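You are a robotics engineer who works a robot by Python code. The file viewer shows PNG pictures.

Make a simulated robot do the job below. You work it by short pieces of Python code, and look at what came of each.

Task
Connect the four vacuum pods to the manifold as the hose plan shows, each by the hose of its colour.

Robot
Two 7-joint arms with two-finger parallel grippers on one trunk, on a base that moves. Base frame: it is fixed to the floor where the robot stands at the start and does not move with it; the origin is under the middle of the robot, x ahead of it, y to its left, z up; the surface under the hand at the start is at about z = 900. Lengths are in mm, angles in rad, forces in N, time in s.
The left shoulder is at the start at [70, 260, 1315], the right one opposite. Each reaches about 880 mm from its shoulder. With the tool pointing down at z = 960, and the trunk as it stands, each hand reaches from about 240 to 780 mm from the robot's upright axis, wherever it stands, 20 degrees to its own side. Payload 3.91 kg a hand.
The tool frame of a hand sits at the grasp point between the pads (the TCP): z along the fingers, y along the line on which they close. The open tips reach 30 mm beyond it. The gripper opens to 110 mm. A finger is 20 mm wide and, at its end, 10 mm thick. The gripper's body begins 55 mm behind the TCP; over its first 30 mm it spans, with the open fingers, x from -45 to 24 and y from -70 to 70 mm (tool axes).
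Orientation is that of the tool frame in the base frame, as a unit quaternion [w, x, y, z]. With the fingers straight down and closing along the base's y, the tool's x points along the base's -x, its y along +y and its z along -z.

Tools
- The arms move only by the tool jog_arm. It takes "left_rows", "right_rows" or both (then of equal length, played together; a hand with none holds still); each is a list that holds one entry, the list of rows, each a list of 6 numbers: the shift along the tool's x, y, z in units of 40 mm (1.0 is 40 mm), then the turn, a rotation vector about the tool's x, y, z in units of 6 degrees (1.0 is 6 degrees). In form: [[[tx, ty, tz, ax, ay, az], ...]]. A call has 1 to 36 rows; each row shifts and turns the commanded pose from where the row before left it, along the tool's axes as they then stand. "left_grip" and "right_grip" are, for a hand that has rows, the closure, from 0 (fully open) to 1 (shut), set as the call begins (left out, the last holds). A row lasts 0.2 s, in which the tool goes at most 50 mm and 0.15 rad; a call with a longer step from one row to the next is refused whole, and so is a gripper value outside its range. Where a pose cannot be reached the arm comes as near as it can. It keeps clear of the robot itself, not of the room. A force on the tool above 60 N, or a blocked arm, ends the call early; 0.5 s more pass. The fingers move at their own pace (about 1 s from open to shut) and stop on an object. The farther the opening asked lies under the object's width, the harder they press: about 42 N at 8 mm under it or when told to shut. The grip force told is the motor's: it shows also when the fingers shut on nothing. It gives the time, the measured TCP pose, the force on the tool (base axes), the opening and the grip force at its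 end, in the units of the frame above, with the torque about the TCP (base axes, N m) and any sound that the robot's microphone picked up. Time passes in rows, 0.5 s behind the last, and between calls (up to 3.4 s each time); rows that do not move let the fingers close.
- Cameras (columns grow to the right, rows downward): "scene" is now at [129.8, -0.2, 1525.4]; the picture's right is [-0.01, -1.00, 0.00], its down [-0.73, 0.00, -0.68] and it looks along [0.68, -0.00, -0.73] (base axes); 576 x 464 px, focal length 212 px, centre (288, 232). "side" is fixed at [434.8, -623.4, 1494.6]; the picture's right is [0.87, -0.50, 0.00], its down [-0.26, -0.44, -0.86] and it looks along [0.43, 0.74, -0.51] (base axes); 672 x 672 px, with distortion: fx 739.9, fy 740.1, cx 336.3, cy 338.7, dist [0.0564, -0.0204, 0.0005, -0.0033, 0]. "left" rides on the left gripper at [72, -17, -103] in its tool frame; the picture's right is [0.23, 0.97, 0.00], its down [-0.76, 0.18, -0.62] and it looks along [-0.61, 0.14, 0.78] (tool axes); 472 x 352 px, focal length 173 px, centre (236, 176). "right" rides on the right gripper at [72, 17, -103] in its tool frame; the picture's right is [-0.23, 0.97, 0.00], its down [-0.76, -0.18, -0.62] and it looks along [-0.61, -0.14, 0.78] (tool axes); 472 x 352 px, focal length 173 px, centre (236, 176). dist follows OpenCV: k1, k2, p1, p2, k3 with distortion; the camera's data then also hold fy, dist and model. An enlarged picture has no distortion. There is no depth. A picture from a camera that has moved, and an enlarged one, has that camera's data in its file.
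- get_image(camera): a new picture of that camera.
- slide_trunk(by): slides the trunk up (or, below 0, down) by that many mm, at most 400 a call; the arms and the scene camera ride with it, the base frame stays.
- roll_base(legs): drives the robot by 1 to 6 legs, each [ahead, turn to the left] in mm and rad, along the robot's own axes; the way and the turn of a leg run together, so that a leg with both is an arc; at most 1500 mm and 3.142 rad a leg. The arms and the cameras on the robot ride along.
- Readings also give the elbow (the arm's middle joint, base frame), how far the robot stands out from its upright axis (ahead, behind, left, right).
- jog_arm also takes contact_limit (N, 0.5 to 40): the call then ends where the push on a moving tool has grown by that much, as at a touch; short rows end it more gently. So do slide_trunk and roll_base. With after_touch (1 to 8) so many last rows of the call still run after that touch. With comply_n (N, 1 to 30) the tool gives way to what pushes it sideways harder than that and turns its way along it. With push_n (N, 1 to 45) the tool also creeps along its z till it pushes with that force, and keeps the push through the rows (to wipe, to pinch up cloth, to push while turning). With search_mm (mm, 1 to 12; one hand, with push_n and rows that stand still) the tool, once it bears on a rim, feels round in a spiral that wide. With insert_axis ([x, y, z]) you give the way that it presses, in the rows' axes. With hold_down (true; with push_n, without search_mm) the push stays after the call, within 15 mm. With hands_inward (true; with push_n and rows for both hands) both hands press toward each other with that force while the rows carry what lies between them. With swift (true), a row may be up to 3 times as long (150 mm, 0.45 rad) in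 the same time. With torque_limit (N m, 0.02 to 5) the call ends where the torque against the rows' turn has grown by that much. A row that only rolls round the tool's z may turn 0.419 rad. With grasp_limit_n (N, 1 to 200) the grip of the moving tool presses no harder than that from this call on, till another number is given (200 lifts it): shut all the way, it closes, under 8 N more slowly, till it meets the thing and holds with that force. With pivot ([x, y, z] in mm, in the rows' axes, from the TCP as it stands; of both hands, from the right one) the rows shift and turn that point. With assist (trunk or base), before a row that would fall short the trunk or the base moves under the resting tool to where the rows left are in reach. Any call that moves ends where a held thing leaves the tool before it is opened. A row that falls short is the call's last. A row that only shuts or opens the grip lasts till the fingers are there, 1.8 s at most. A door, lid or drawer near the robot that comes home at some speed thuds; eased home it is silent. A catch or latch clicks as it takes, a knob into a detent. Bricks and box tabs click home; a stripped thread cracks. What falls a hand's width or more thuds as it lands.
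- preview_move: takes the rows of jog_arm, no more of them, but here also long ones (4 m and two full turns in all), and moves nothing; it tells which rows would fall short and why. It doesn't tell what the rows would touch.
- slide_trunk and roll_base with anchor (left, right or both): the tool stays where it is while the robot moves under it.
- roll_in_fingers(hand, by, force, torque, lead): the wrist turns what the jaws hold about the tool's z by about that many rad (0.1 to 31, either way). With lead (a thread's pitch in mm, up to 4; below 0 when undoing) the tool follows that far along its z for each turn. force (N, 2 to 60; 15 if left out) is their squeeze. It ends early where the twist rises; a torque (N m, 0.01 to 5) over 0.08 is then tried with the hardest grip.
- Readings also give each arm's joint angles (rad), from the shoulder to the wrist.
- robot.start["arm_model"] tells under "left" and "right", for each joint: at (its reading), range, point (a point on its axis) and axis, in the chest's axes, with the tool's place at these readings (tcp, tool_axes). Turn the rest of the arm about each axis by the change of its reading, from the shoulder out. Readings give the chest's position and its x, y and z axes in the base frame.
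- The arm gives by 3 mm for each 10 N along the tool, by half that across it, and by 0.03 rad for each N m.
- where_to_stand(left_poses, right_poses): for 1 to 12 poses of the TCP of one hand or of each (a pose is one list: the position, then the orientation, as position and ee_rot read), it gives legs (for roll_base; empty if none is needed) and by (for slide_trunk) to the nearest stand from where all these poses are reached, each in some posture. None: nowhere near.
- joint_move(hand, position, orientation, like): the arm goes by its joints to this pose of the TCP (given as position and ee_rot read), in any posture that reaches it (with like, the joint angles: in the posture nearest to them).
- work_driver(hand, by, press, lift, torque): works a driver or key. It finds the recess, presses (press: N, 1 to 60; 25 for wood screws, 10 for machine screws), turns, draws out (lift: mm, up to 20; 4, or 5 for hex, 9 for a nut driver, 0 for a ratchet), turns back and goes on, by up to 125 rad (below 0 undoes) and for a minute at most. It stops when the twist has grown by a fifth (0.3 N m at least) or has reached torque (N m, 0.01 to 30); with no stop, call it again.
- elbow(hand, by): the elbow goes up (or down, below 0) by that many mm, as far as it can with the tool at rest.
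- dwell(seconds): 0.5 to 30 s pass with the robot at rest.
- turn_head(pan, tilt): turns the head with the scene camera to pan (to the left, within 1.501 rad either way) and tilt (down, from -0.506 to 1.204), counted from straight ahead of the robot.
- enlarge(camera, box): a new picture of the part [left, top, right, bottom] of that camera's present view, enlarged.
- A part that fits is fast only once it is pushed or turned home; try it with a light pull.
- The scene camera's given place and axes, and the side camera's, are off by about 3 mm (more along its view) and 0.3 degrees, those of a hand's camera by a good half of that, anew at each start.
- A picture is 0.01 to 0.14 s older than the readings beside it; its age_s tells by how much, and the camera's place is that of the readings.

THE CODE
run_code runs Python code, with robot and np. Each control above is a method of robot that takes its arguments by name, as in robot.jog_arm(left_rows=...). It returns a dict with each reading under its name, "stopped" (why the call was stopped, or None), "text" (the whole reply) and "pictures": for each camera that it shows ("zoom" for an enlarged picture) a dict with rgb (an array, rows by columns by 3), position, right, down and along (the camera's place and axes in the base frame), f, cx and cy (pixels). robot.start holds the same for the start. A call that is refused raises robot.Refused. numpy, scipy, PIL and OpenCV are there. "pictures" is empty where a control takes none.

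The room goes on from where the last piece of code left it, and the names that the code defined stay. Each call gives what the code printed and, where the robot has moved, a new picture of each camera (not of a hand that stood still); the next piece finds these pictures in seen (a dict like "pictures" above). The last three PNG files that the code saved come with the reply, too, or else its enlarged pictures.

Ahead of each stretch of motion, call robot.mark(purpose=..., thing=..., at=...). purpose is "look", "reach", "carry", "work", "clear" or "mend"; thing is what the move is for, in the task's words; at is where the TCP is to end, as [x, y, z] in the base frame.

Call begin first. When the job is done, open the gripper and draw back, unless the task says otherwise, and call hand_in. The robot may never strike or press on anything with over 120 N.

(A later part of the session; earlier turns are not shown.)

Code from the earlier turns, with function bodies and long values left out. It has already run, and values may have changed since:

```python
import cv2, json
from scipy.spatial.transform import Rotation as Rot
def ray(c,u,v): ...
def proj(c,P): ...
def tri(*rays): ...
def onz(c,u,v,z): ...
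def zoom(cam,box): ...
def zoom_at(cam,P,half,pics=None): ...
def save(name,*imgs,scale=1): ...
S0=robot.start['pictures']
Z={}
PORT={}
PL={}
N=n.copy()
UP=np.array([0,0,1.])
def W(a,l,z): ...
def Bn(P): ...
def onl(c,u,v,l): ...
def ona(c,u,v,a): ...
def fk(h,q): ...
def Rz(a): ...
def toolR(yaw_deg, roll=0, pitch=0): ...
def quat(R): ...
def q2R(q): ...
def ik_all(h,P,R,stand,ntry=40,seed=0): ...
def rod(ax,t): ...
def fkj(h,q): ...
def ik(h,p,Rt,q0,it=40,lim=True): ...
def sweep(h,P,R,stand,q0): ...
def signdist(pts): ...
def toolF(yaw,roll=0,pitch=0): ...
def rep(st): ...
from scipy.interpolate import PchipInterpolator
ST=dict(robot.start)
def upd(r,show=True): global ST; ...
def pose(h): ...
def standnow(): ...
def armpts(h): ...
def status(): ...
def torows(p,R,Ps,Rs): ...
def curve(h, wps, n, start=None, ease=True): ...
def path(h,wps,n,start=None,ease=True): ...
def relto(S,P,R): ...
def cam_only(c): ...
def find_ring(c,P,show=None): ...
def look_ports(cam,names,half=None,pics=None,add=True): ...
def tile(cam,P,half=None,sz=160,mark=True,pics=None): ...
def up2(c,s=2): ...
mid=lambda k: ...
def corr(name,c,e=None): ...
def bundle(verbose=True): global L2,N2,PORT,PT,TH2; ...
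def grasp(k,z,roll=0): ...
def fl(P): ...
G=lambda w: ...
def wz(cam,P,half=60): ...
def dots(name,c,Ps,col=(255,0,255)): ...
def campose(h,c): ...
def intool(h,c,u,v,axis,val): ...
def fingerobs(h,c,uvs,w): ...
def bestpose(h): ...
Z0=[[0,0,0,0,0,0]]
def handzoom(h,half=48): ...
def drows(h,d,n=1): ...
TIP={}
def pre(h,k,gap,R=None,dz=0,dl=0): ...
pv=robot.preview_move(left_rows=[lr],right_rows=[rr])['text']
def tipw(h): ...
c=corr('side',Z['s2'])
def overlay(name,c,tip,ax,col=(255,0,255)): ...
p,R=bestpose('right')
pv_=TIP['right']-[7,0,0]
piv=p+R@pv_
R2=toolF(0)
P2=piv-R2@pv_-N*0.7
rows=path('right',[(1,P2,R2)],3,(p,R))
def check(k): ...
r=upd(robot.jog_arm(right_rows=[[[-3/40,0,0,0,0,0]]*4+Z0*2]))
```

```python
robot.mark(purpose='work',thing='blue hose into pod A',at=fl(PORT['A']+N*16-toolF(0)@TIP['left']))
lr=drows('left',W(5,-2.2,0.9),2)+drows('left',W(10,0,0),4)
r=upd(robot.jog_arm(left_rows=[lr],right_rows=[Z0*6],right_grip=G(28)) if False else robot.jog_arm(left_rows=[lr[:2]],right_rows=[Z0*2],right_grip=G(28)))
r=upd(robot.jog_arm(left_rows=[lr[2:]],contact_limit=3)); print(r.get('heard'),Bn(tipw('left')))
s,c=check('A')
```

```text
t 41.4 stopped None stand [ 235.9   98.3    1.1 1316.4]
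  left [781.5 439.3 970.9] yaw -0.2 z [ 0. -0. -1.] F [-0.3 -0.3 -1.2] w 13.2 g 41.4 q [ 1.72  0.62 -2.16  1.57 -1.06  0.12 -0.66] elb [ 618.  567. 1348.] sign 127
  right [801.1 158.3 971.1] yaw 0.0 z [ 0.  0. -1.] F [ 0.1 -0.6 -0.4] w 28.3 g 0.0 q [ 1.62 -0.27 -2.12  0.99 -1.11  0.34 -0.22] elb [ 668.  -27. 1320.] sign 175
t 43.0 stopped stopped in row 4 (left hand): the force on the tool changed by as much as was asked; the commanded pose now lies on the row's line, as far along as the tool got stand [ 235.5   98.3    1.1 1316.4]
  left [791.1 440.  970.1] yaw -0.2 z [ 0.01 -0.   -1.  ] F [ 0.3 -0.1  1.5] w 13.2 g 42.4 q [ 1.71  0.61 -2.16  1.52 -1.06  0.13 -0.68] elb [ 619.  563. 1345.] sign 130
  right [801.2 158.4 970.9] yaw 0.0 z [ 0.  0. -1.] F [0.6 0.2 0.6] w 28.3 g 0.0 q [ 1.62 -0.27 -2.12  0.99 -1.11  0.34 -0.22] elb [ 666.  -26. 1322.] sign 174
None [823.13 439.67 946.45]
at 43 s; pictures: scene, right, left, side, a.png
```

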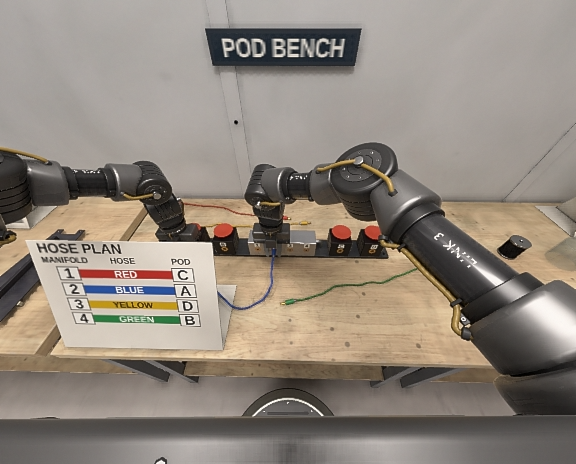

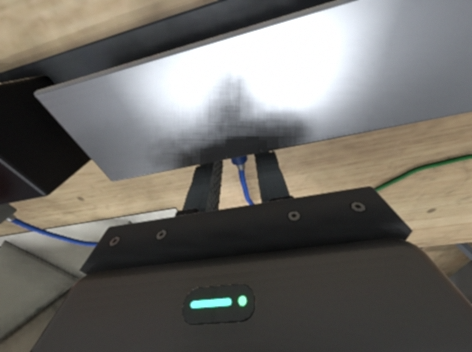

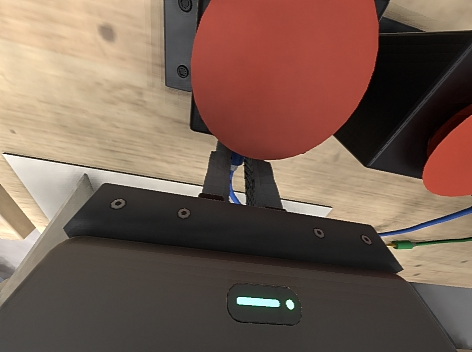

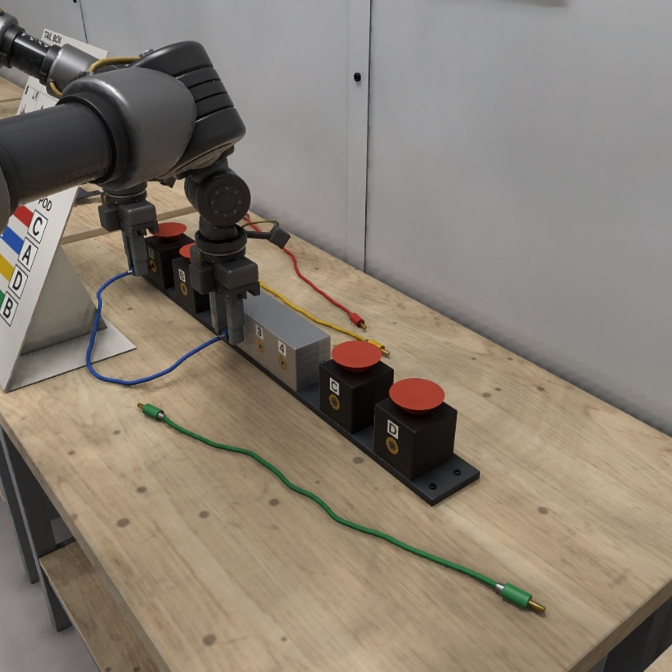

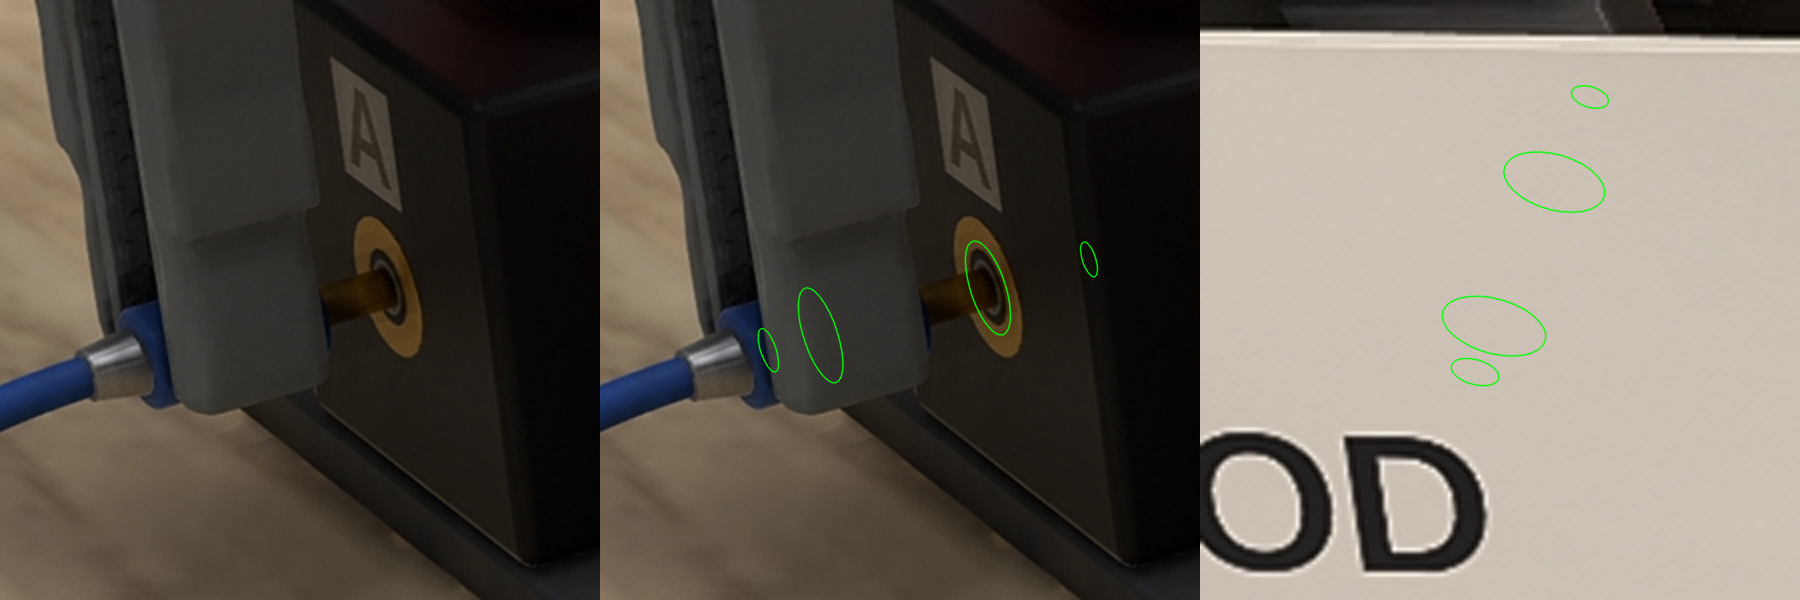

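```python
def sound(r):
    return [l for l in r['text'].split('\n') if l.startswith('heard')]
def press(h,dist,lim=24,n=8):
    r=upd(robot.jog_arm(**{h+'_rows':[[[dist/n/40,0,0,0,0,0]]*n]},contact_limit=lim),False)
    print('press',h,'F',Bn(r[h+'_ft_force']),sound(r),r['stopped'],'tip',Bn(tipw(h))); return r
def tug(h,k=1.75,f=4.5):
    d=(-Bn(ST[h+'_ft_force'])[0]+f)/k
    r=upd(robot.jog_arm(**{h+'_rows':[[[-d/3/40,0,0,0,0,0]]*3+Z0*2]}),False)
    print('pull',h,round(d,1),'F',Bn(r[h+'_mean force']),sound(r),'tip',Bn(tipw(h))); return r
r=press('left',21)
if sound(r):
    robot.mark(purpose='work',thing='light pull on blue hose at pod A',at=fl(pose('left')[0]))
    r=tug('left')
status(); s,c=check('A')
```

```text
press left F [-13.94  -0.74   1.  ] ['heard: snap'] None tip [835.68 439.11 946.58]
pull left 10.5 F [ 6.49  3.14 -3.19] [] tip [835.31 438.85 946.54]
t 45.9 stopped None stand [ 237.    99.6    1.1 1316.6]
  left [803.8 438.6 970.9] yaw -0.1 z [ 0.01  0.   -1.  ] F [ 7.   3.  -3.1] w 13.2 g 42.2 q [ 1.71  0.59 -2.16  1.48 -1.06  0.15 -0.7 ] elb [ 621.  554. 1344.] sign 135
  right [801.8 158.7 971. ] yaw -0.1 z [ 0.  0. -1.] F [-0.4  0.2  0.5] w 28.3 g 0.1 q [ 1.62 -0.27 -2.12  0.99 -1.11  0.34 -0.22] elb [ 663.  -29. 1320.] sign 174
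at 46 s; pictures: scene, left, side, a.png
```

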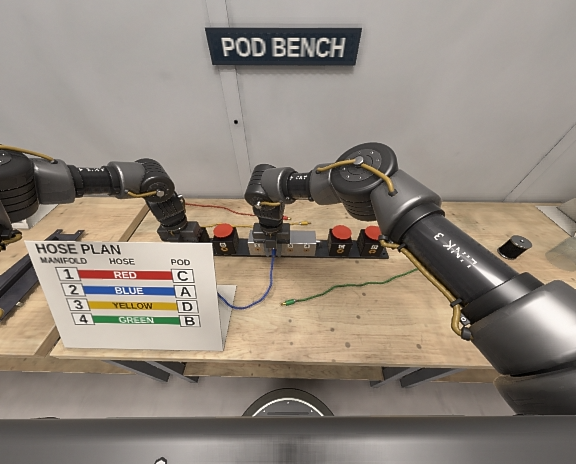

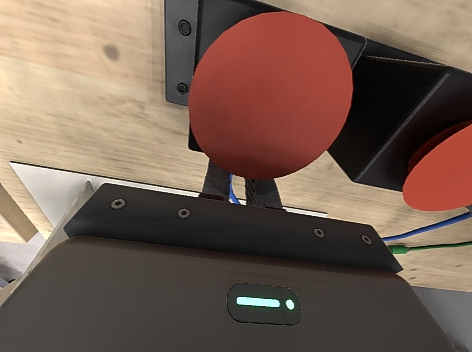

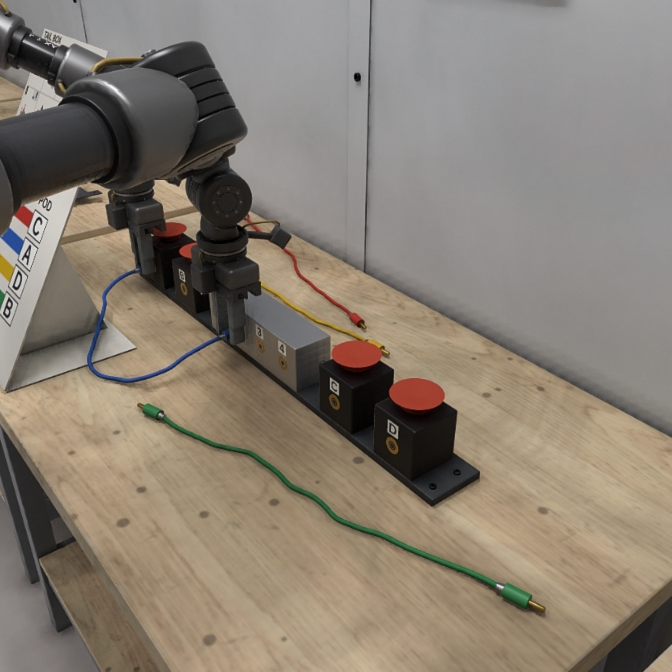

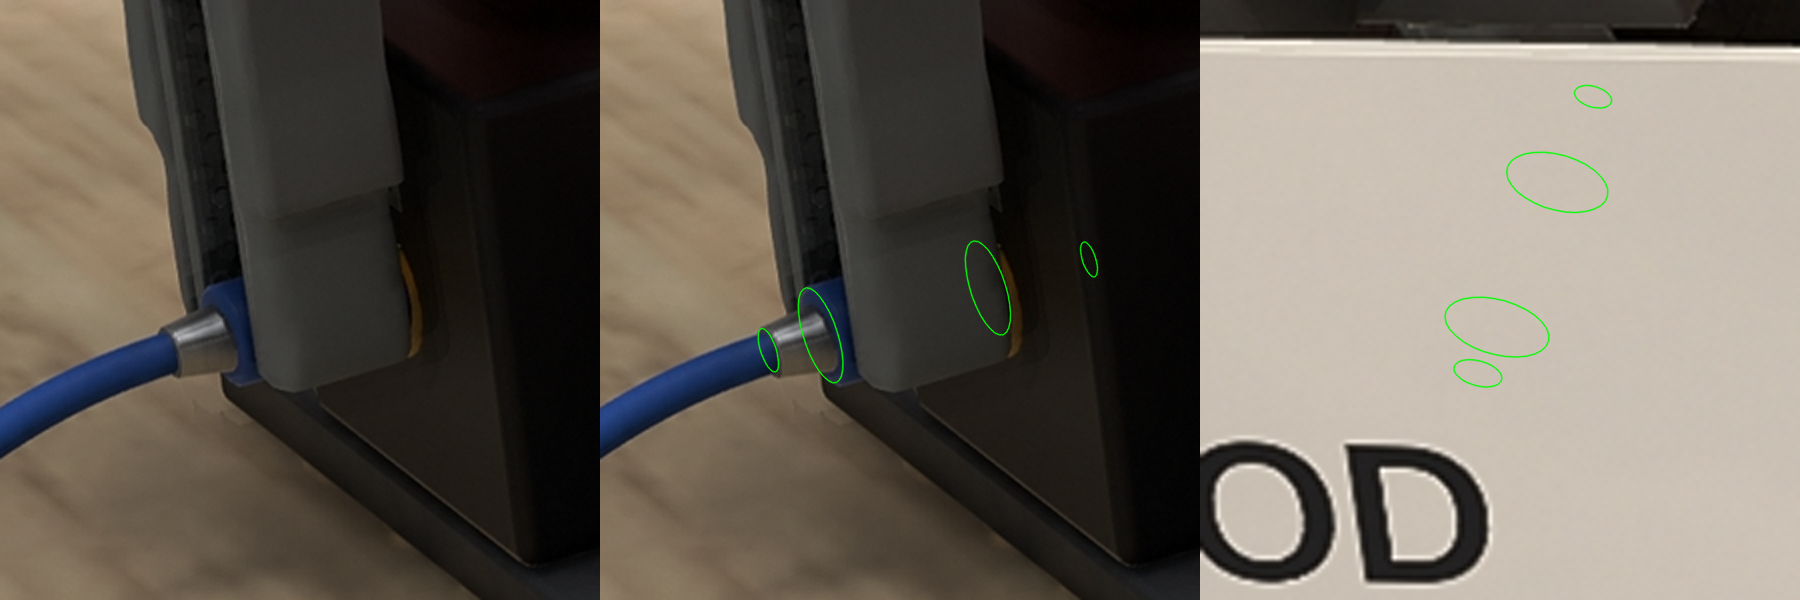

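```python
PLf,RLf=grasp('greenL',972); PRt,RRt=grasp('greenR',972)
print(Bn(PLf),Bn(PRt))
lw=[(.2,W(797,437,1045),toolF(0)),(.65,W(755,170,1065),toolF(62)),(.87,PLf+W(12,3,45),toolF(100)),(1,PLf,RLf)]
rw=[(.2,W(795,156,1045),toolF(0)),(.78,W(785,-340,1060),toolF(-58)),(1,PRt,RRt)]
pl0,Rl0=bestpose('left'); pl0=pl0-W(7/1.75,1,-0.8)
lr=Z0*3+path('left',lw,24,(pl0,Rl0)); rr=path('right',rw,27,bestpose('right'))
pv=robot.preview_move(left_rows=[lr],right_rows=[rr])['text']; print(pv)
if 'every row is in reach' in pv:
    robot.mark(purpose='reach',thing='green hose',at=fl(PLf))
    r=upd(robot.jog_arm(left_rows=[lr],right_rows=[rr],left_grip=G(26),right_grip=G(26))); print(sound(r))
Z['l']=wz('left',mid('greenL')); Z['r']=wz('right',mid('greenR'))
save('a.png',dots('left',Z['l'],PL['greenL']),dots('right',Z['r'],PL['greenR']),scale=2)
```

```text
[647.49  99.61 972.  ] [ 790.83 -390.11  972.  ]
Traceback (most recent call last):
  File "code33", line 7, in <module>
    lr=Z0*3+path('left',lw,24,(pl0,Rl0)); rr=path('right',rw,27,bestpose('right'))
            ~~~~^^^^^^^^^^^^^^^^^^^^^^^^
  File "code11", line 40, in path
    assert ms<49.5 and mr<0.148,(ms,mr)
           ^^^^^^^^^^^^^^^^^^^^
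AssertionError: (np.float64(43.641652354752345), np.float64(0.15361156208564355))
at 46 s; pictures: none, as the robot has not moved
```

```python
lw=[(.2,W(797,437,1045),toolF(0)),(.65,W(755,170,1065),toolF(62)),(.87,PLf+W(12,3,45),toolF(96)),(1,PLf,RLf)]
lr=Z0*3+path('left',lw,26,(pl0,Rl0)); rr=path('right',rw,29,bestpose('right'))
pv=robot.preview_move(left_rows=[lr],right_rows=[rr])['text']; print(pv)
if 'every row is in reach' in pv:
    robot.mark(purpose='reach',thing='green hose',at=fl(PLf))
    r=upd(robot.jog_arm(left_rows=[lr],right_rows=[rr],left_grip=G(26),right_grip=G(26))); print(sound(r))
Z['l']=wz('left',mid('greenL')); Z['r']=wz('right',mid('greenR'))
save('a.png',dots('left',Z['l'],PL['greenL']),dots('right',Z['r'],PL['greenR']),scale=2)
```

```text
Traceback (most recent call last):
  File "code34", line 3, in <module>
    lr=Z0*3+path('left',lw,26,(pl0,Rl0)); rr=path('right',rw,29,bestpose('right'))
                                             ~~~~^^^^^^^^^^^^^^^^^^^^^^^^^^^^^^^^^
  File "code11", line 40, in path
    assert ms<49.5 and mr<0.148,(ms,mr)
           ^^^^^^^^^^^^^^^^^^^^
AssertionError: (np.float64(53.450359530886864), np.float64(0.07821742885849355))
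at 46 s; pictures: none, as the robot has not moved
```

```python
def smooth(h,wps,start=None,n=None,vmax=42,wmax=0.125):
    # wps: list of (position, R); rows spaced by length with soft start and end
    p,R=bestpose(h) if start is None else start
    PP=np.array([p]+[w[0] for w in wps]); RR=Rot.from_matrix([R]+[w[1] for w in wps])
    ts=np.r_[0,np.cumsum(np.maximum(np.linalg.norm(np.diff(PP,axis=0),axis=1),1)**0.7)]
    u=np.linspace(0,ts[-1],400); f=PchipInterpolator(ts,PP)
    rv=(RR[0].inv()*RR).as_rotvec(); g=PchipInterpolator(ts,rv)
    Pd=f(u); Rd=RR[0]*Rot.from_rotvec(g(u))
    ds=np.maximum(np.linalg.norm(np.diff(Pd,axis=0),axis=1)/vmax,(Rd[:-1].inv()*Rd[1:]).magnitude()/wmax); S=np.r_[0,np.cumsum(ds+1e-9)]
    n=n or int(np.ceil(S[-1]+2.2))
    w=np.minimum(1,np.minimum(np.arange(1,n+1),np.arange(n,0,-1))/3+0.02); w=np.cumsum(w)/w.sum()*S[-1]
    uu=np.interp(w,S,u); Ps=f(uu); Rs=(RR[0]*Rot.from_rotvec(g(uu))).as_matrix()
    rows=torows(p,R,Ps,Rs); a=np.array(rows)
    ms,mr=np.linalg.norm(a[:,:3],axis=1).max()*40,np.radians(np.linalg.norm(a[:,3:],axis=1).max()*6)
    assert ms<49.5 and mr<0.148,(ms,mr)
    smooth.Ps=Ps; return rows
lr=Z0*3+smooth('left',[w[1:] for w in lw],(pl0,Rl0)); print(np.array([Bn(p) for p in smooth.Ps]).round())
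rr=smooth('right',[w[1:] for w in rw],n=len(lr)); print(len(lr))
pv=robot.preview_move(left_rows=[lr],right_rows=[rr])['text']; print(pv)
if 'every row is in reach' in pv:
    robot.mark(purpose='reach',thing='green hose',at=fl(PLf))
    r=upd(robot.jog_arm(left_rows=[lr],right_rows=[rr],left_grip=G(26),right_grip=G(26))); print(sound(r))
Z['l']=wz('left',mid('greenL')); Z['r']=wz('right',mid('greenR'))
save('a.png',dots('left',Z['l'],PL['greenL']),dots('right',Z['r'],PL['greenR']),scale=2)
```

```text
[[ 799.  438.  986.]
 [ 798.  438. 1014.]
 [ 795.  430. 1049.]
 [ 790.  396. 1055.]
 [ 785.  363. 1058.]
 [ 780.  331. 1060.]
 [ 776.  299. 1061.]
 [ 771.  268. 1063.]
 [ 766.  239. 1064.]
 [ 762.  211. 1064.]
 [ 758.  186. 1065.]
 [ 753.  164. 1065.]
 [ 739.  146. 1061.]
 [ 718.  130. 1053.]
 [ 693.  116. 1041.]
 [ 669.  106. 1027.]
 [ 655.  101. 1008.]
 [ 649.  100.  986.]
 [ 647.  100.  972.]]
22
every row is in reach
t 51.3 stopped None stand [ 235.5   97.6    1.1 1319.2]
  left [647.6 103.1 971.8] yaw 105.8 z [-0. -0. -1.] F [1.4 0.  0. ] w 26.3 g 0.0 q [ 1.62 -0.06 -1.95  1.8  -1.18 -0.03  2.1 ] elb [ 676.  317. 1324.] sign 131
  right [ 786.  -394.   970.9] yaw -71.0 z [-0.  0. -1.] F [0.2 0.9 0.1] w 26.5 g 0.1 q [ 1.69  0.9  -2.15  1.34 -1.11  0.18  0.15] elb [ 573. -436. 1333.] sign 569
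[]
at 51 s; pictures: scene, right, left, side, a.png
```

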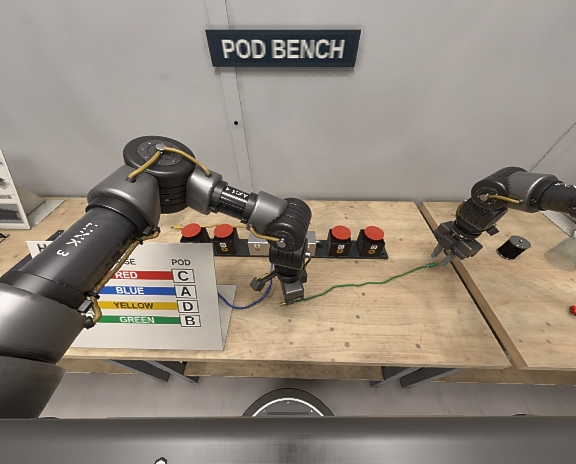

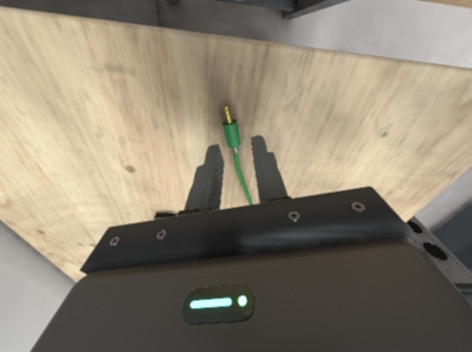

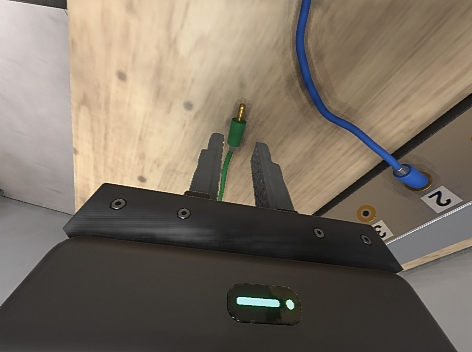

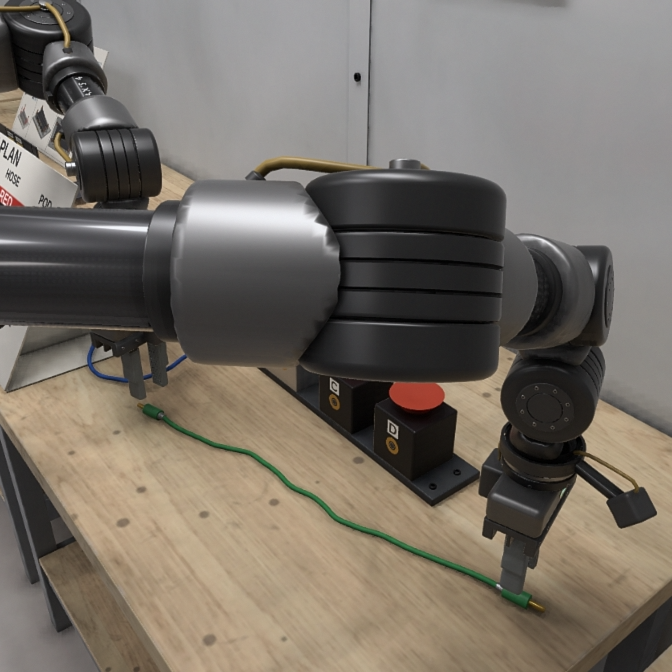

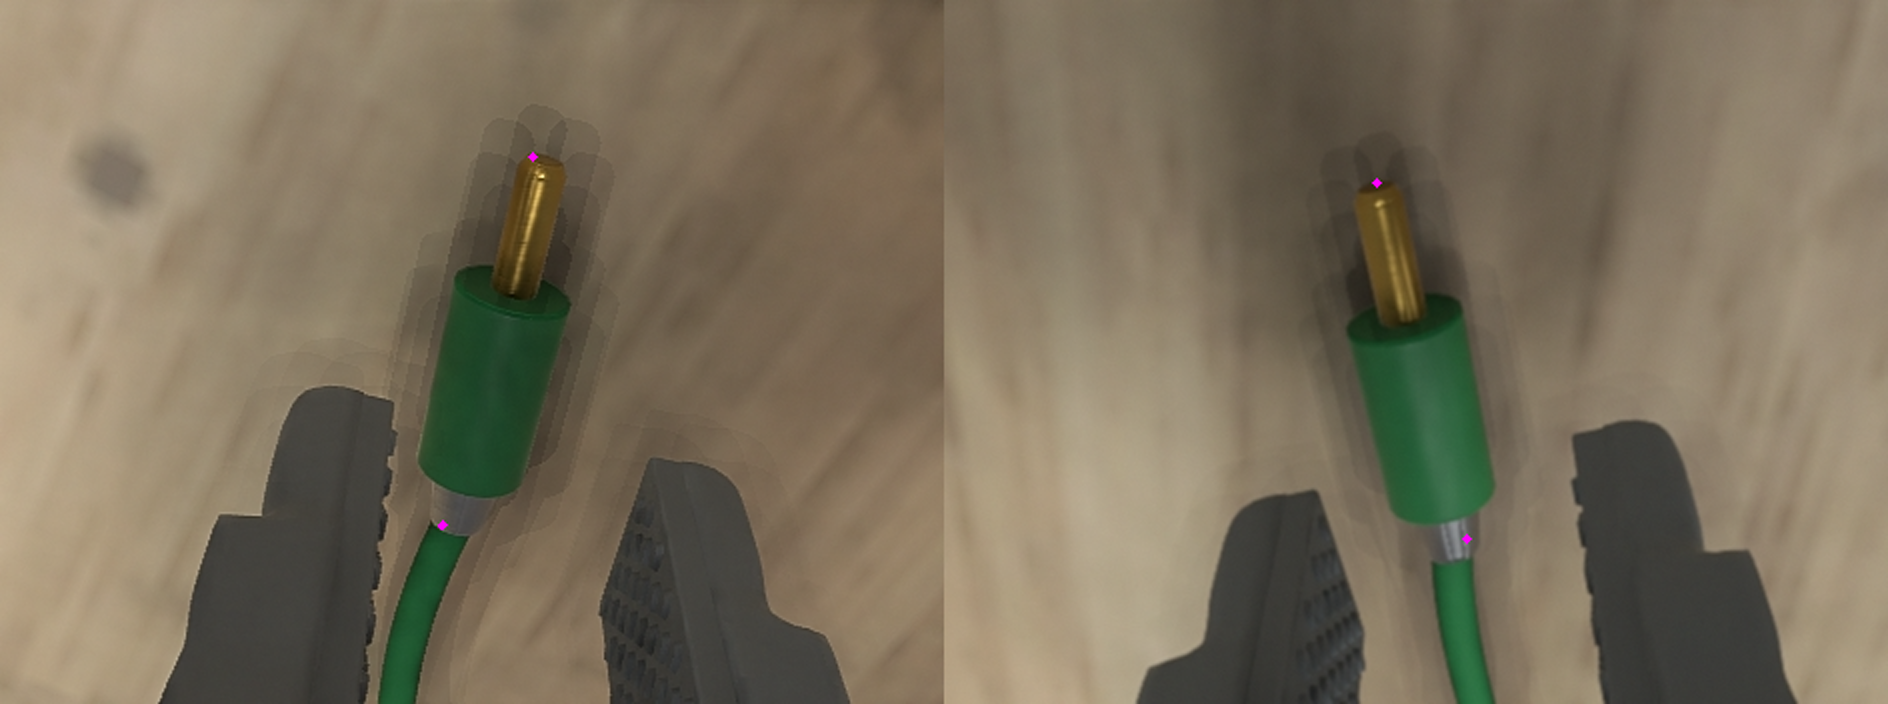

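```python
ZP=909.3
def plug_from_hand(h,c,tipuv,tailuv,zp=ZP):
    p,R=bestpose(h); pc,Rc=campose(h,c); out=[]
    for uv in(tipuv,tailuv):
        o,d=ray(corr(h,c),*uv); o=p+R@Rc.T@(o-pc); d=R@Rc.T@d; out.append(o+d*(zp-o[2])/d[2])
    print(h,'tip',Bn(out[0]),'tail',Bn(out[1]),'len %.1f'%np.linalg.norm(out[0]-out[1])); return tuple(out)
PL['greenL']=plug_from_hand('left',Z['l'],(271.5,82),(225,265)); PL['greenR']=plug_from_hand('right',Z['r'],(217,95),(254.5,278.5))
P1,R1=grasp('greenL',933.6); P2,R2=grasp('greenR',933.6)
lr=smooth('left',[(P1+W(0,0,15),R1),(P1,R1)],n=7); rr=smooth('right',[(P2+W(0,0,15),R2),(P2,R2)],n=7)
robot.mark(purpose='reach',thing='green hose',at=fl(P1))
r=upd(robot.jog_arm(left_rows=[lr],right_rows=[rr],contact_limit=5))
e1=Bn(bestpose('left')[0]-P1); e2=Bn(bestpose('right')[0]-P2); print(e1,e2)
if not r['stopped'] and max(abs(e1[2]),abs(e2[2]))<1.5 and max(np.abs(e1).max(),np.abs(e2).max())<2.5:
    r=upd(robot.jog_arm(left_rows=[Z0],right_rows=[Z0],left_grip=1,right_grip=1))
Z['l']=handzoom('left'); Z['r']=handzoom('right')
save('a.png',Z['l']['rgb'],Z['r']['rgb'],scale=2)
```

```text
left tip [639.55 129.28 909.3 ] tail [653.23  80.7  909.3 ] len 50.5
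right tip [ 799.54 -419.98  909.3 ] tail [ 785.85 -371.37  909.3 ] len 50.5
t 53.4 stopped None stand [ 234.8   96.9    1.1 1318.8]
  left [647.2  95.8 937.2] yaw 105.7 z [-0. -0. -1.] F [ 1.4  0.2 -1. ] w 26.3 g 0.0 q [ 1.57 -0.09 -2.01  1.74 -1.13 -0.07  2.06] elb [ 675.  307. 1304.] sign 110
  right [ 791.2 -389.4  933.9] yaw -74.5 z [ 0.01 -0.   -1.  ] F [ 0.   0.3 -0.6] w 26.5 g 0.0 q [ 1.6   0.87 -2.13  1.28 -1.05  0.16  0.21] elb [ 585. -424. 1310.] sign 570
[-0.21 -3.72  3.53] [0.87 1.25 1.07]
at 53 s; pictures: scene, right, left, side, a.png
```

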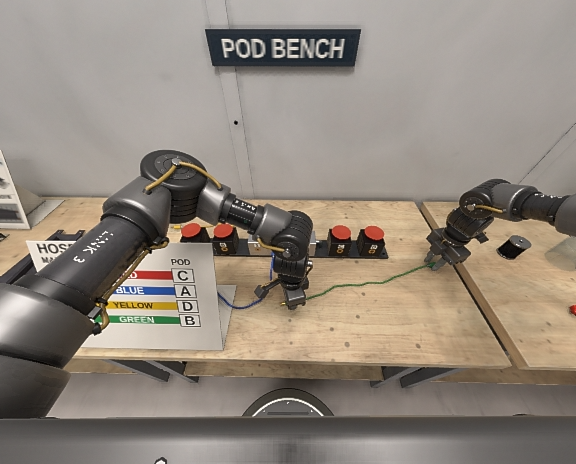

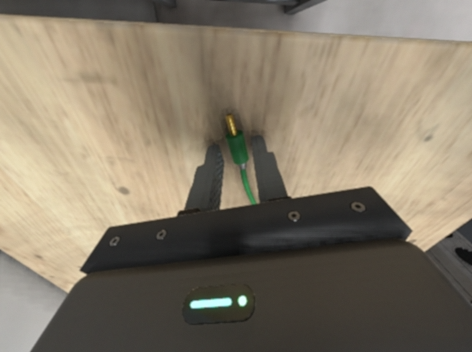

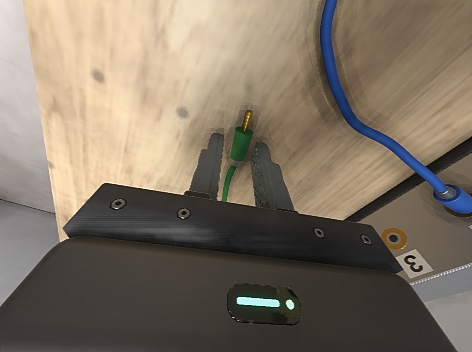

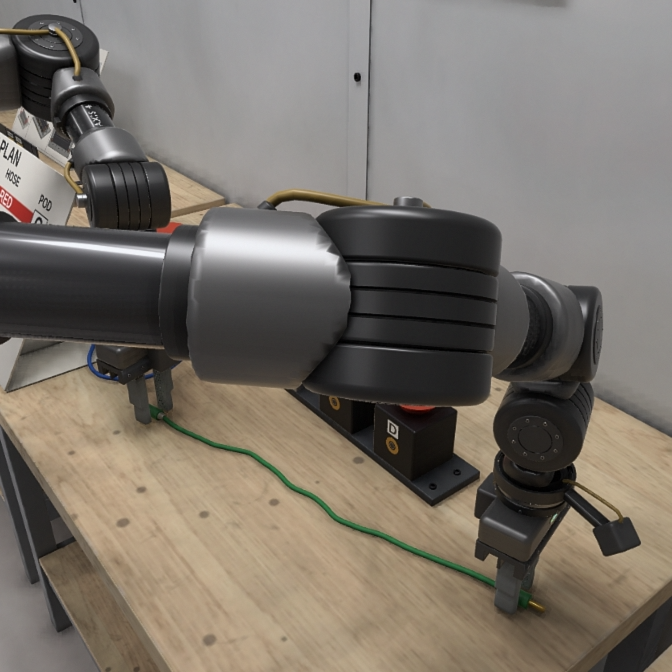

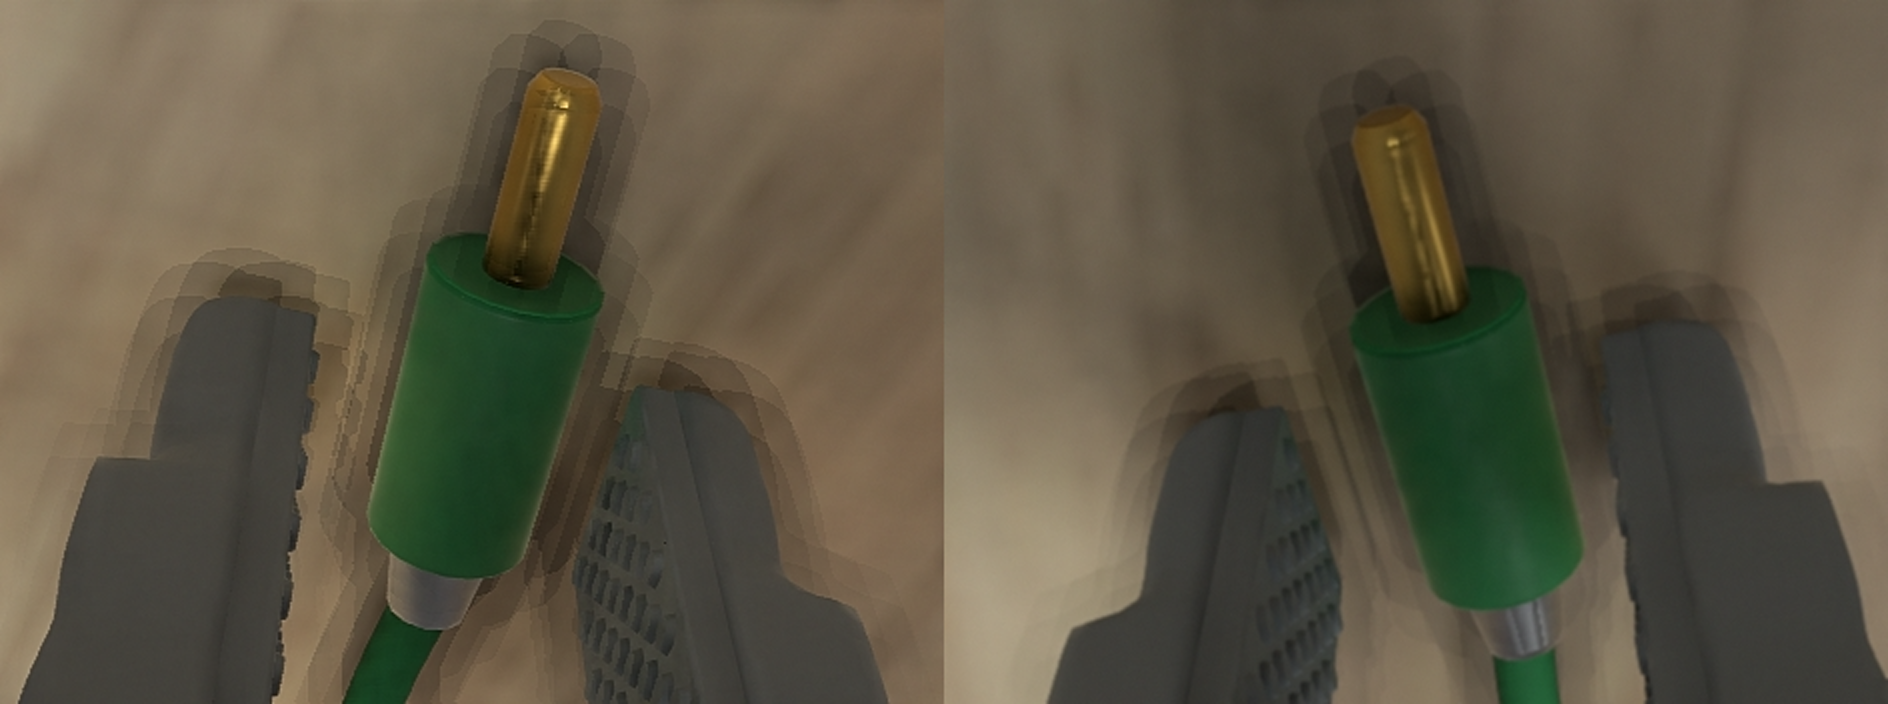

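```python
print(armpts('left').round())
a=zoom('scene',[130,130,330,291]); b=zoom('side',[0,0,260,260])
c=robot.get_image(camera='side')['pictures']['side']
save('a.png',a['rgb'],b['rgb'])
d=np.abs(c['rgb'].astype(int)-S0['side']['rgb'].astype(int)).sum(2)
save('b.png',np.hstack([c['rgb'][300:400,0:150],S0['side']['rgb'][300:400,0:150]]),scale=4)
print(Bn(campose('left',robot.get_image(camera='left')['pictures']['left'])[0]))
```

```text
[[ 300.  286. 1319.]
 [ 298.  358. 1319.]
 [ 412.  351. 1319.]
 [ 674.  306. 1305.]
 [ 652.   95. 1205.]
 [ 647.   96. 1128.]
 [ 646.   96. 1073.]]
[648.3   95.62 937.06]
at 53 s; pictures: a.png, b.png
```

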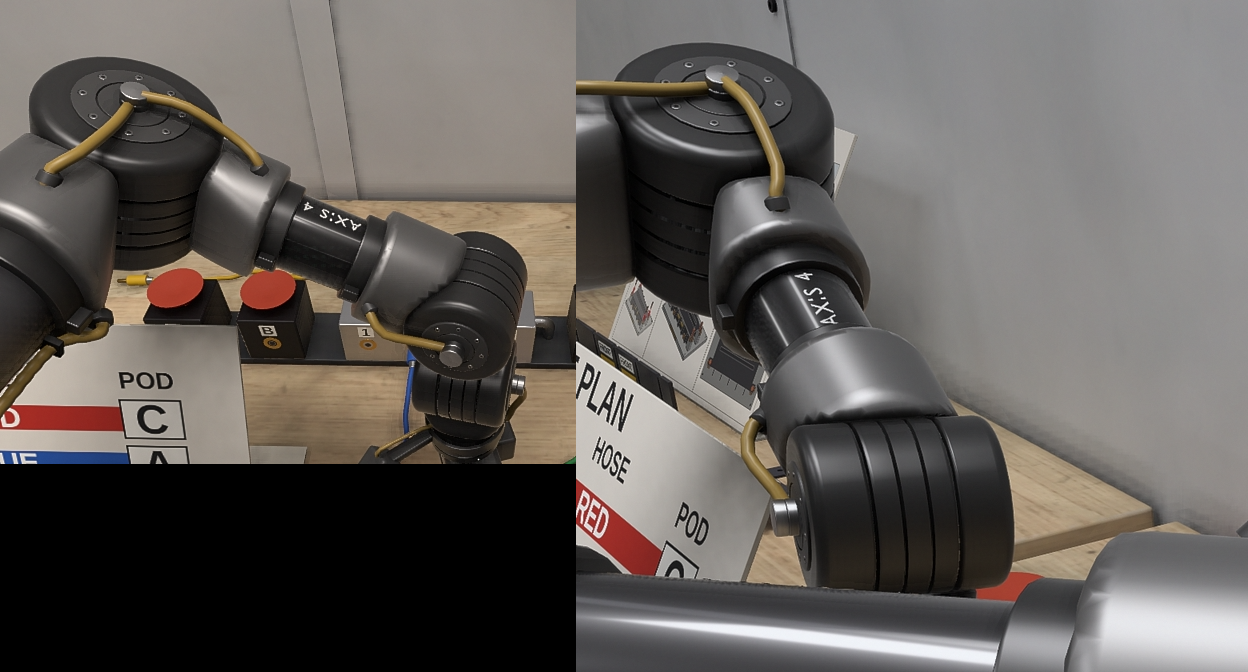

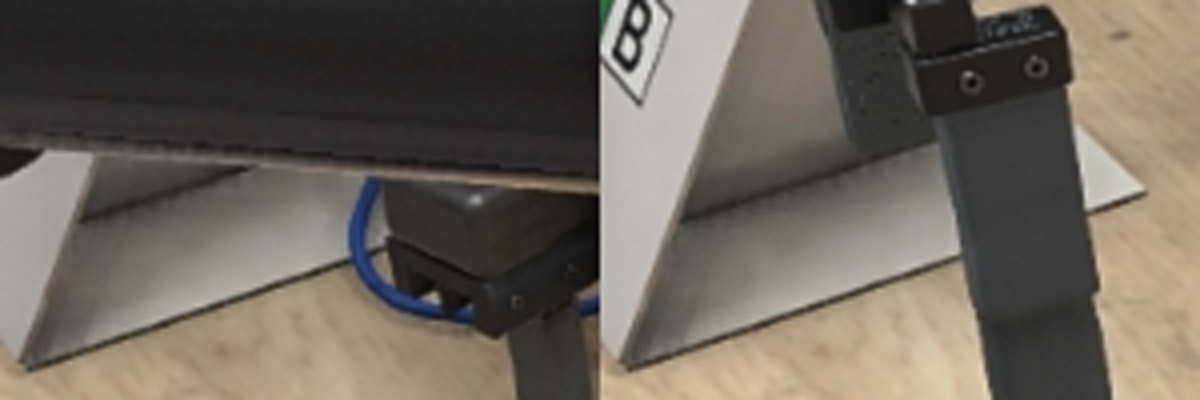

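```python
r=upd(robot.jog_arm(left_rows=[drows('left',W(0.2,2.2,-3.0),2)],right_rows=[drows('right',W(-0.5,-0.3,-0.7),2)],left_grip=G(22),right_grip=G(22),contact_limit=5))
e1=Bn(bestpose('left')[0]-P1); e2=Bn(bestpose('right')[0]-P2); print(e1,e2)
if max(abs(e1[2]),abs(e2[2]))<1.6:
    r=upd(robot.jog_arm(left_rows=[Z0],right_rows=[Z0],left_grip=1,right_grip=1))
Z['l']=handzoom('left'); Z['r']=handzoom('right')
save('a.png',Z['l']['rgb'],Z['r']['rgb'],scale=2)
print(Bn(bestpose('left')[0]),Bn(bestpose('right')[0]))
```

```text
t 54.2 stopped None stand [ 234.8   97.1    1.1 1318.8]
  left [647.1  98.5 933. ] yaw 105.7 z [-0. -0. -1.] F [ 0.3 -0.6  0.9] w 22.3 g 0.1 q [ 1.56 -0.08 -2.01  1.74 -1.13 -0.08  2.05] elb [ 673.  311. 1301.] sign 106
  right [ 792.8 -389.5  934.1] yaw -74.5 z [ 0. -0. -1.] F [ 1.6 -0.3 -0.6] w 22.5 g 0.0 q [ 1.6   0.87 -2.13  1.28 -1.05  0.16  0.21] elb [ 585. -424. 1310.] sign 570
[-1.1  -0.93 -0.98] [1.31 1.64 1.04]
t 54.7 stopped None stand [ 234.7   97.     1.1 1318.8]
  left [647.3  98.4 932.8] yaw 105.7 z [-0. -0. -1.] F [0.3 0.3 0.4] w 13.3 g 42.3 q [ 1.56 -0.08 -2.02  1.73 -1.13 -0.08  2.05] elb [ 673.  311. 1301.] sign 106
  right [ 792.8 -389.7  933.8] yaw -74.5 z [ 0. -0. -1.] F [-0.4 -0.  -0.2] w 13.3 g 42.3 q [ 1.6   0.87 -2.13  1.28 -1.05  0.16  0.21] elb [ 585. -424. 1310.] sign 570
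[647.02  98.35 932.46] [ 792.55 -388.7   934.31]
at 55 s; pictures: scene, right, left, side, a.png
```

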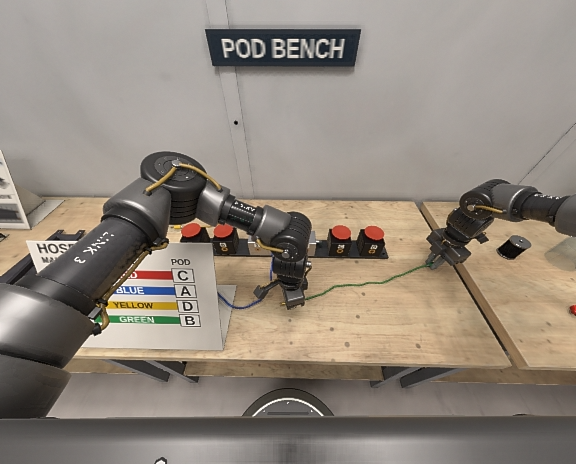

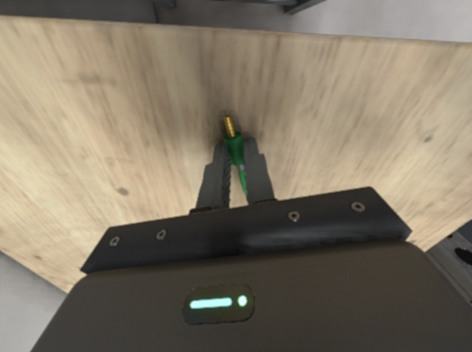

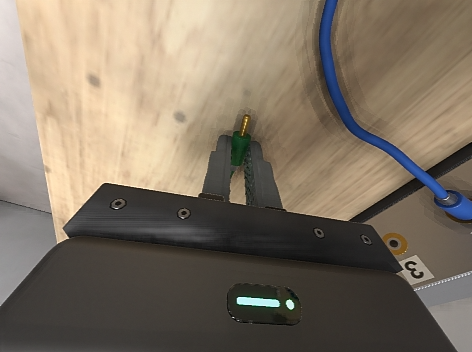

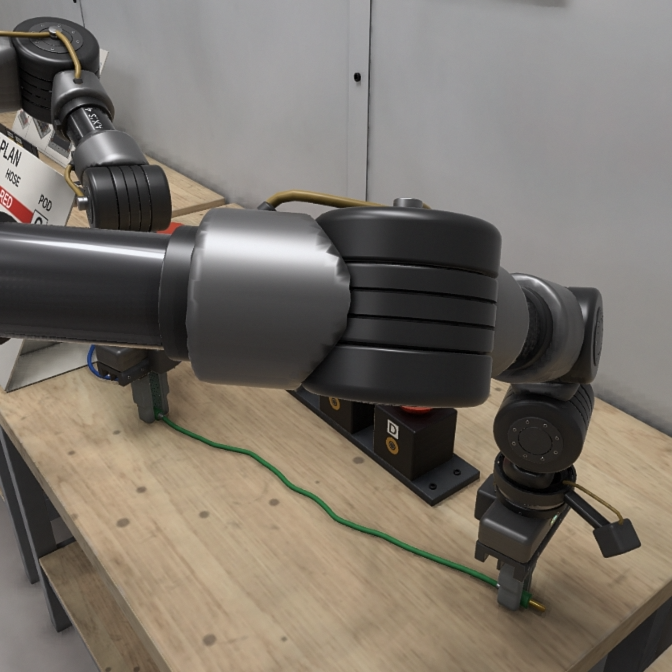

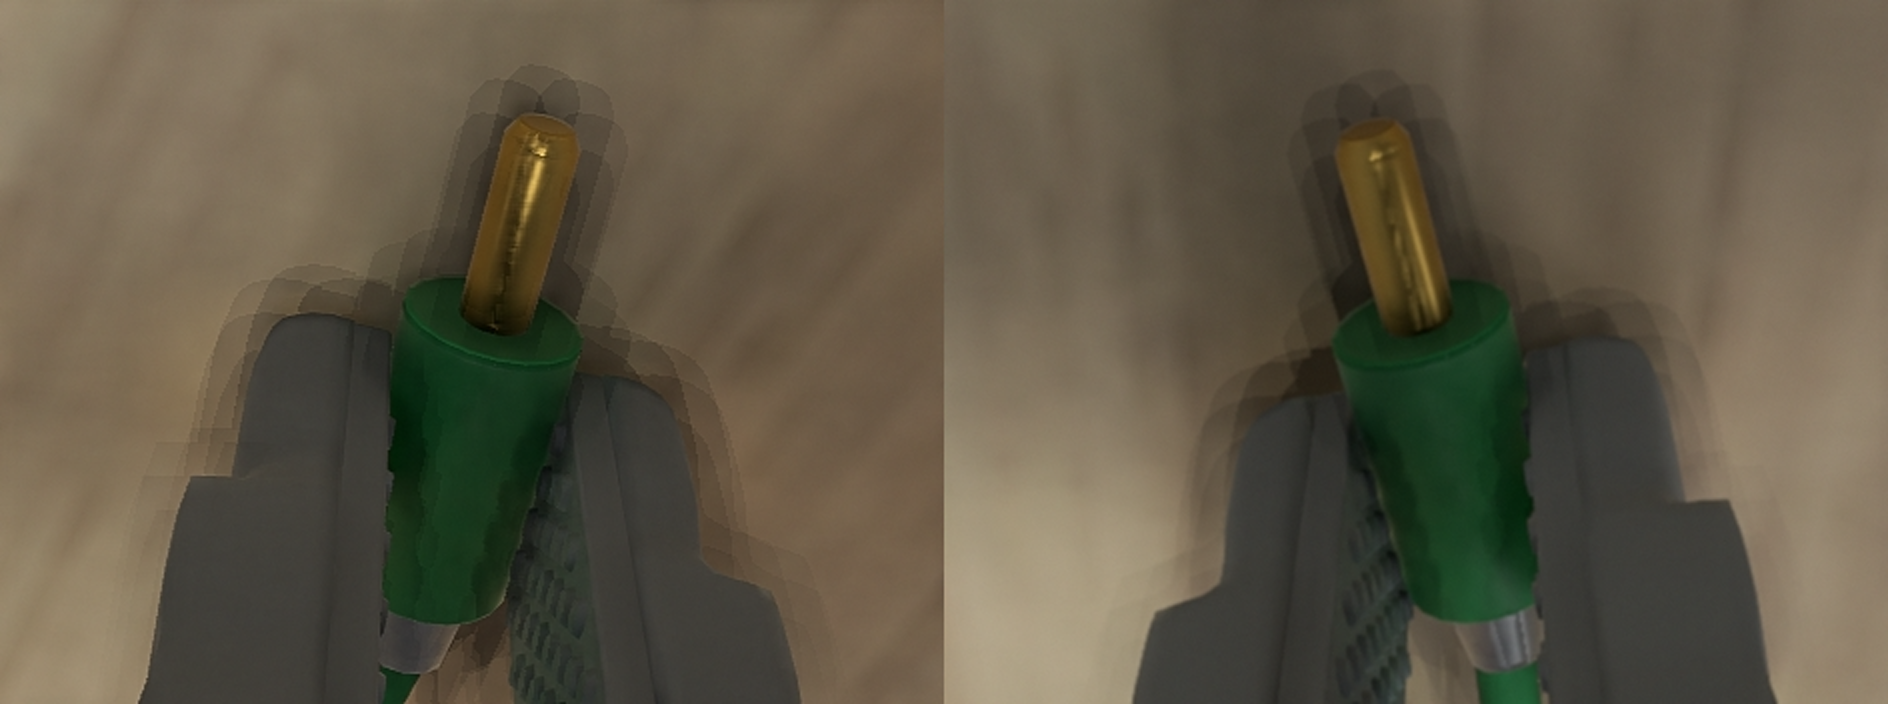

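```python
for h,c,(u,v) in(('left',Z['l'],(271.5,63)),('right',Z['r'],((1372-944)/2,65))):
    p,R=bestpose(h); TIP[h]=intool(h,c,u,v,2,p[2]-ZP); print(h,TIP[h])
TIP['left']=np.array([31.5,0,23.8]); TIP['right']=np.array([33.0,0,24.1])
P1,R1=pre('left','B',6,dl=-1.2); P2,R2=pre('right','4',6)
lw=[(.17,W(675,102,1025),toolF(92)),(.45,W(765,185,1110),toolF(50)),(.76,W(778,322,1075),toolF(5)),(.9,P1+W(0,0,35),R1),(1,P1,R1)]
rw=[(.17,W(785,-360,1025),toolF(-70)),(.45,W(778,-180,1110),toolF(-40)),(.76,W(776,35,1075),toolF(-4)),(.9,P2+W(0,0,35),R2),(1,P2,R2)]
lr=path('left',lw,30,bestpose('left')); rr=path('right',rw,30,bestpose('right'))
a=curve('left',lw,30)[0]; b=curve('right',rw,30)[0]; print(np.linalg.norm(a-b,axis=1).round())
pv=robot.preview_move(left_rows=[lr],right_rows=[rr])['text']; print(pv)
if 'every row is in reach' in pv:
    robot.mark(purpose='carry',thing='green hose',at=fl(P1))
    r=upd(robot.jog_arm(left_rows=[lr],right_rows=[rr]))
def aim(h,k):
    t=tipw(h); print(h,k,'tip',Bn(t),'port',Bn(PORT[k]))
    Z['s'+k]=up2(tile('side',PORT[k]-8*N,sz=300)); Z['c'+k]=up2(tile('scene',PORT[k]-N*25,sz=150),4); R=bestpose(h)[1]
    return [overlay('side',Z['s'+k],t,R[:,0]),overlay('scene',Z['c'+k],t,R[:,0])]
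save('a.png',*aim('left','B')); save('b.png',*aim('right','4'))
Z['l2']=zoom('left',[180,60,340,179]); Z['r2']=zoom('right',[200,60,360,179]); save('c.png',Z['l2']['rgb'],Z['r2']['rgb'],scale=2)
```

```text
left [31.75 -0.33 23.16]
right [32.91  0.32 25.01]
[508. 506. 502. 497. 490. 482. 473. 461. 446. 429. 411. 393. 377. 363. 350. 336. 322. 310. 300. 292. 288. 286. 284. 283. 283. 283. 283. 283. 283.
 283.]
every row is in reach
t 61.2 stopped None stand [ 234.6   98.7    1.1 1313.5]
  left [780.5 331.4 972. ] yaw 0.1 z [ 0.  0. -1.] F [-0.7 -0.  -0.1] w 13.3 g 41.7 q [ 1.73  0.4  -2.18  1.61 -1.02  0.12 -0.39] elb [ 653.  495. 1354.] sign 125
  right [777.6  46.8 969. ] yaw -0.2 z [ 0. -0. -1.] F [ 0.5 -0.2 -0.3] w 13.3 g 42.4 q [ 1.68  0.05 -2.1   1.46 -1.06  0.16 -0.13] elb [ 692. -147. 1339.] sign 252
left B tip [813.15 330.69 948.14] port [817.71 330.58 946.28]
right 4 tip [811.22  47.66 945.13] port [817.82  46.82 946.28]
at 61 s; pictures: scene, right, left, side, a.png, b.png, c.png
```

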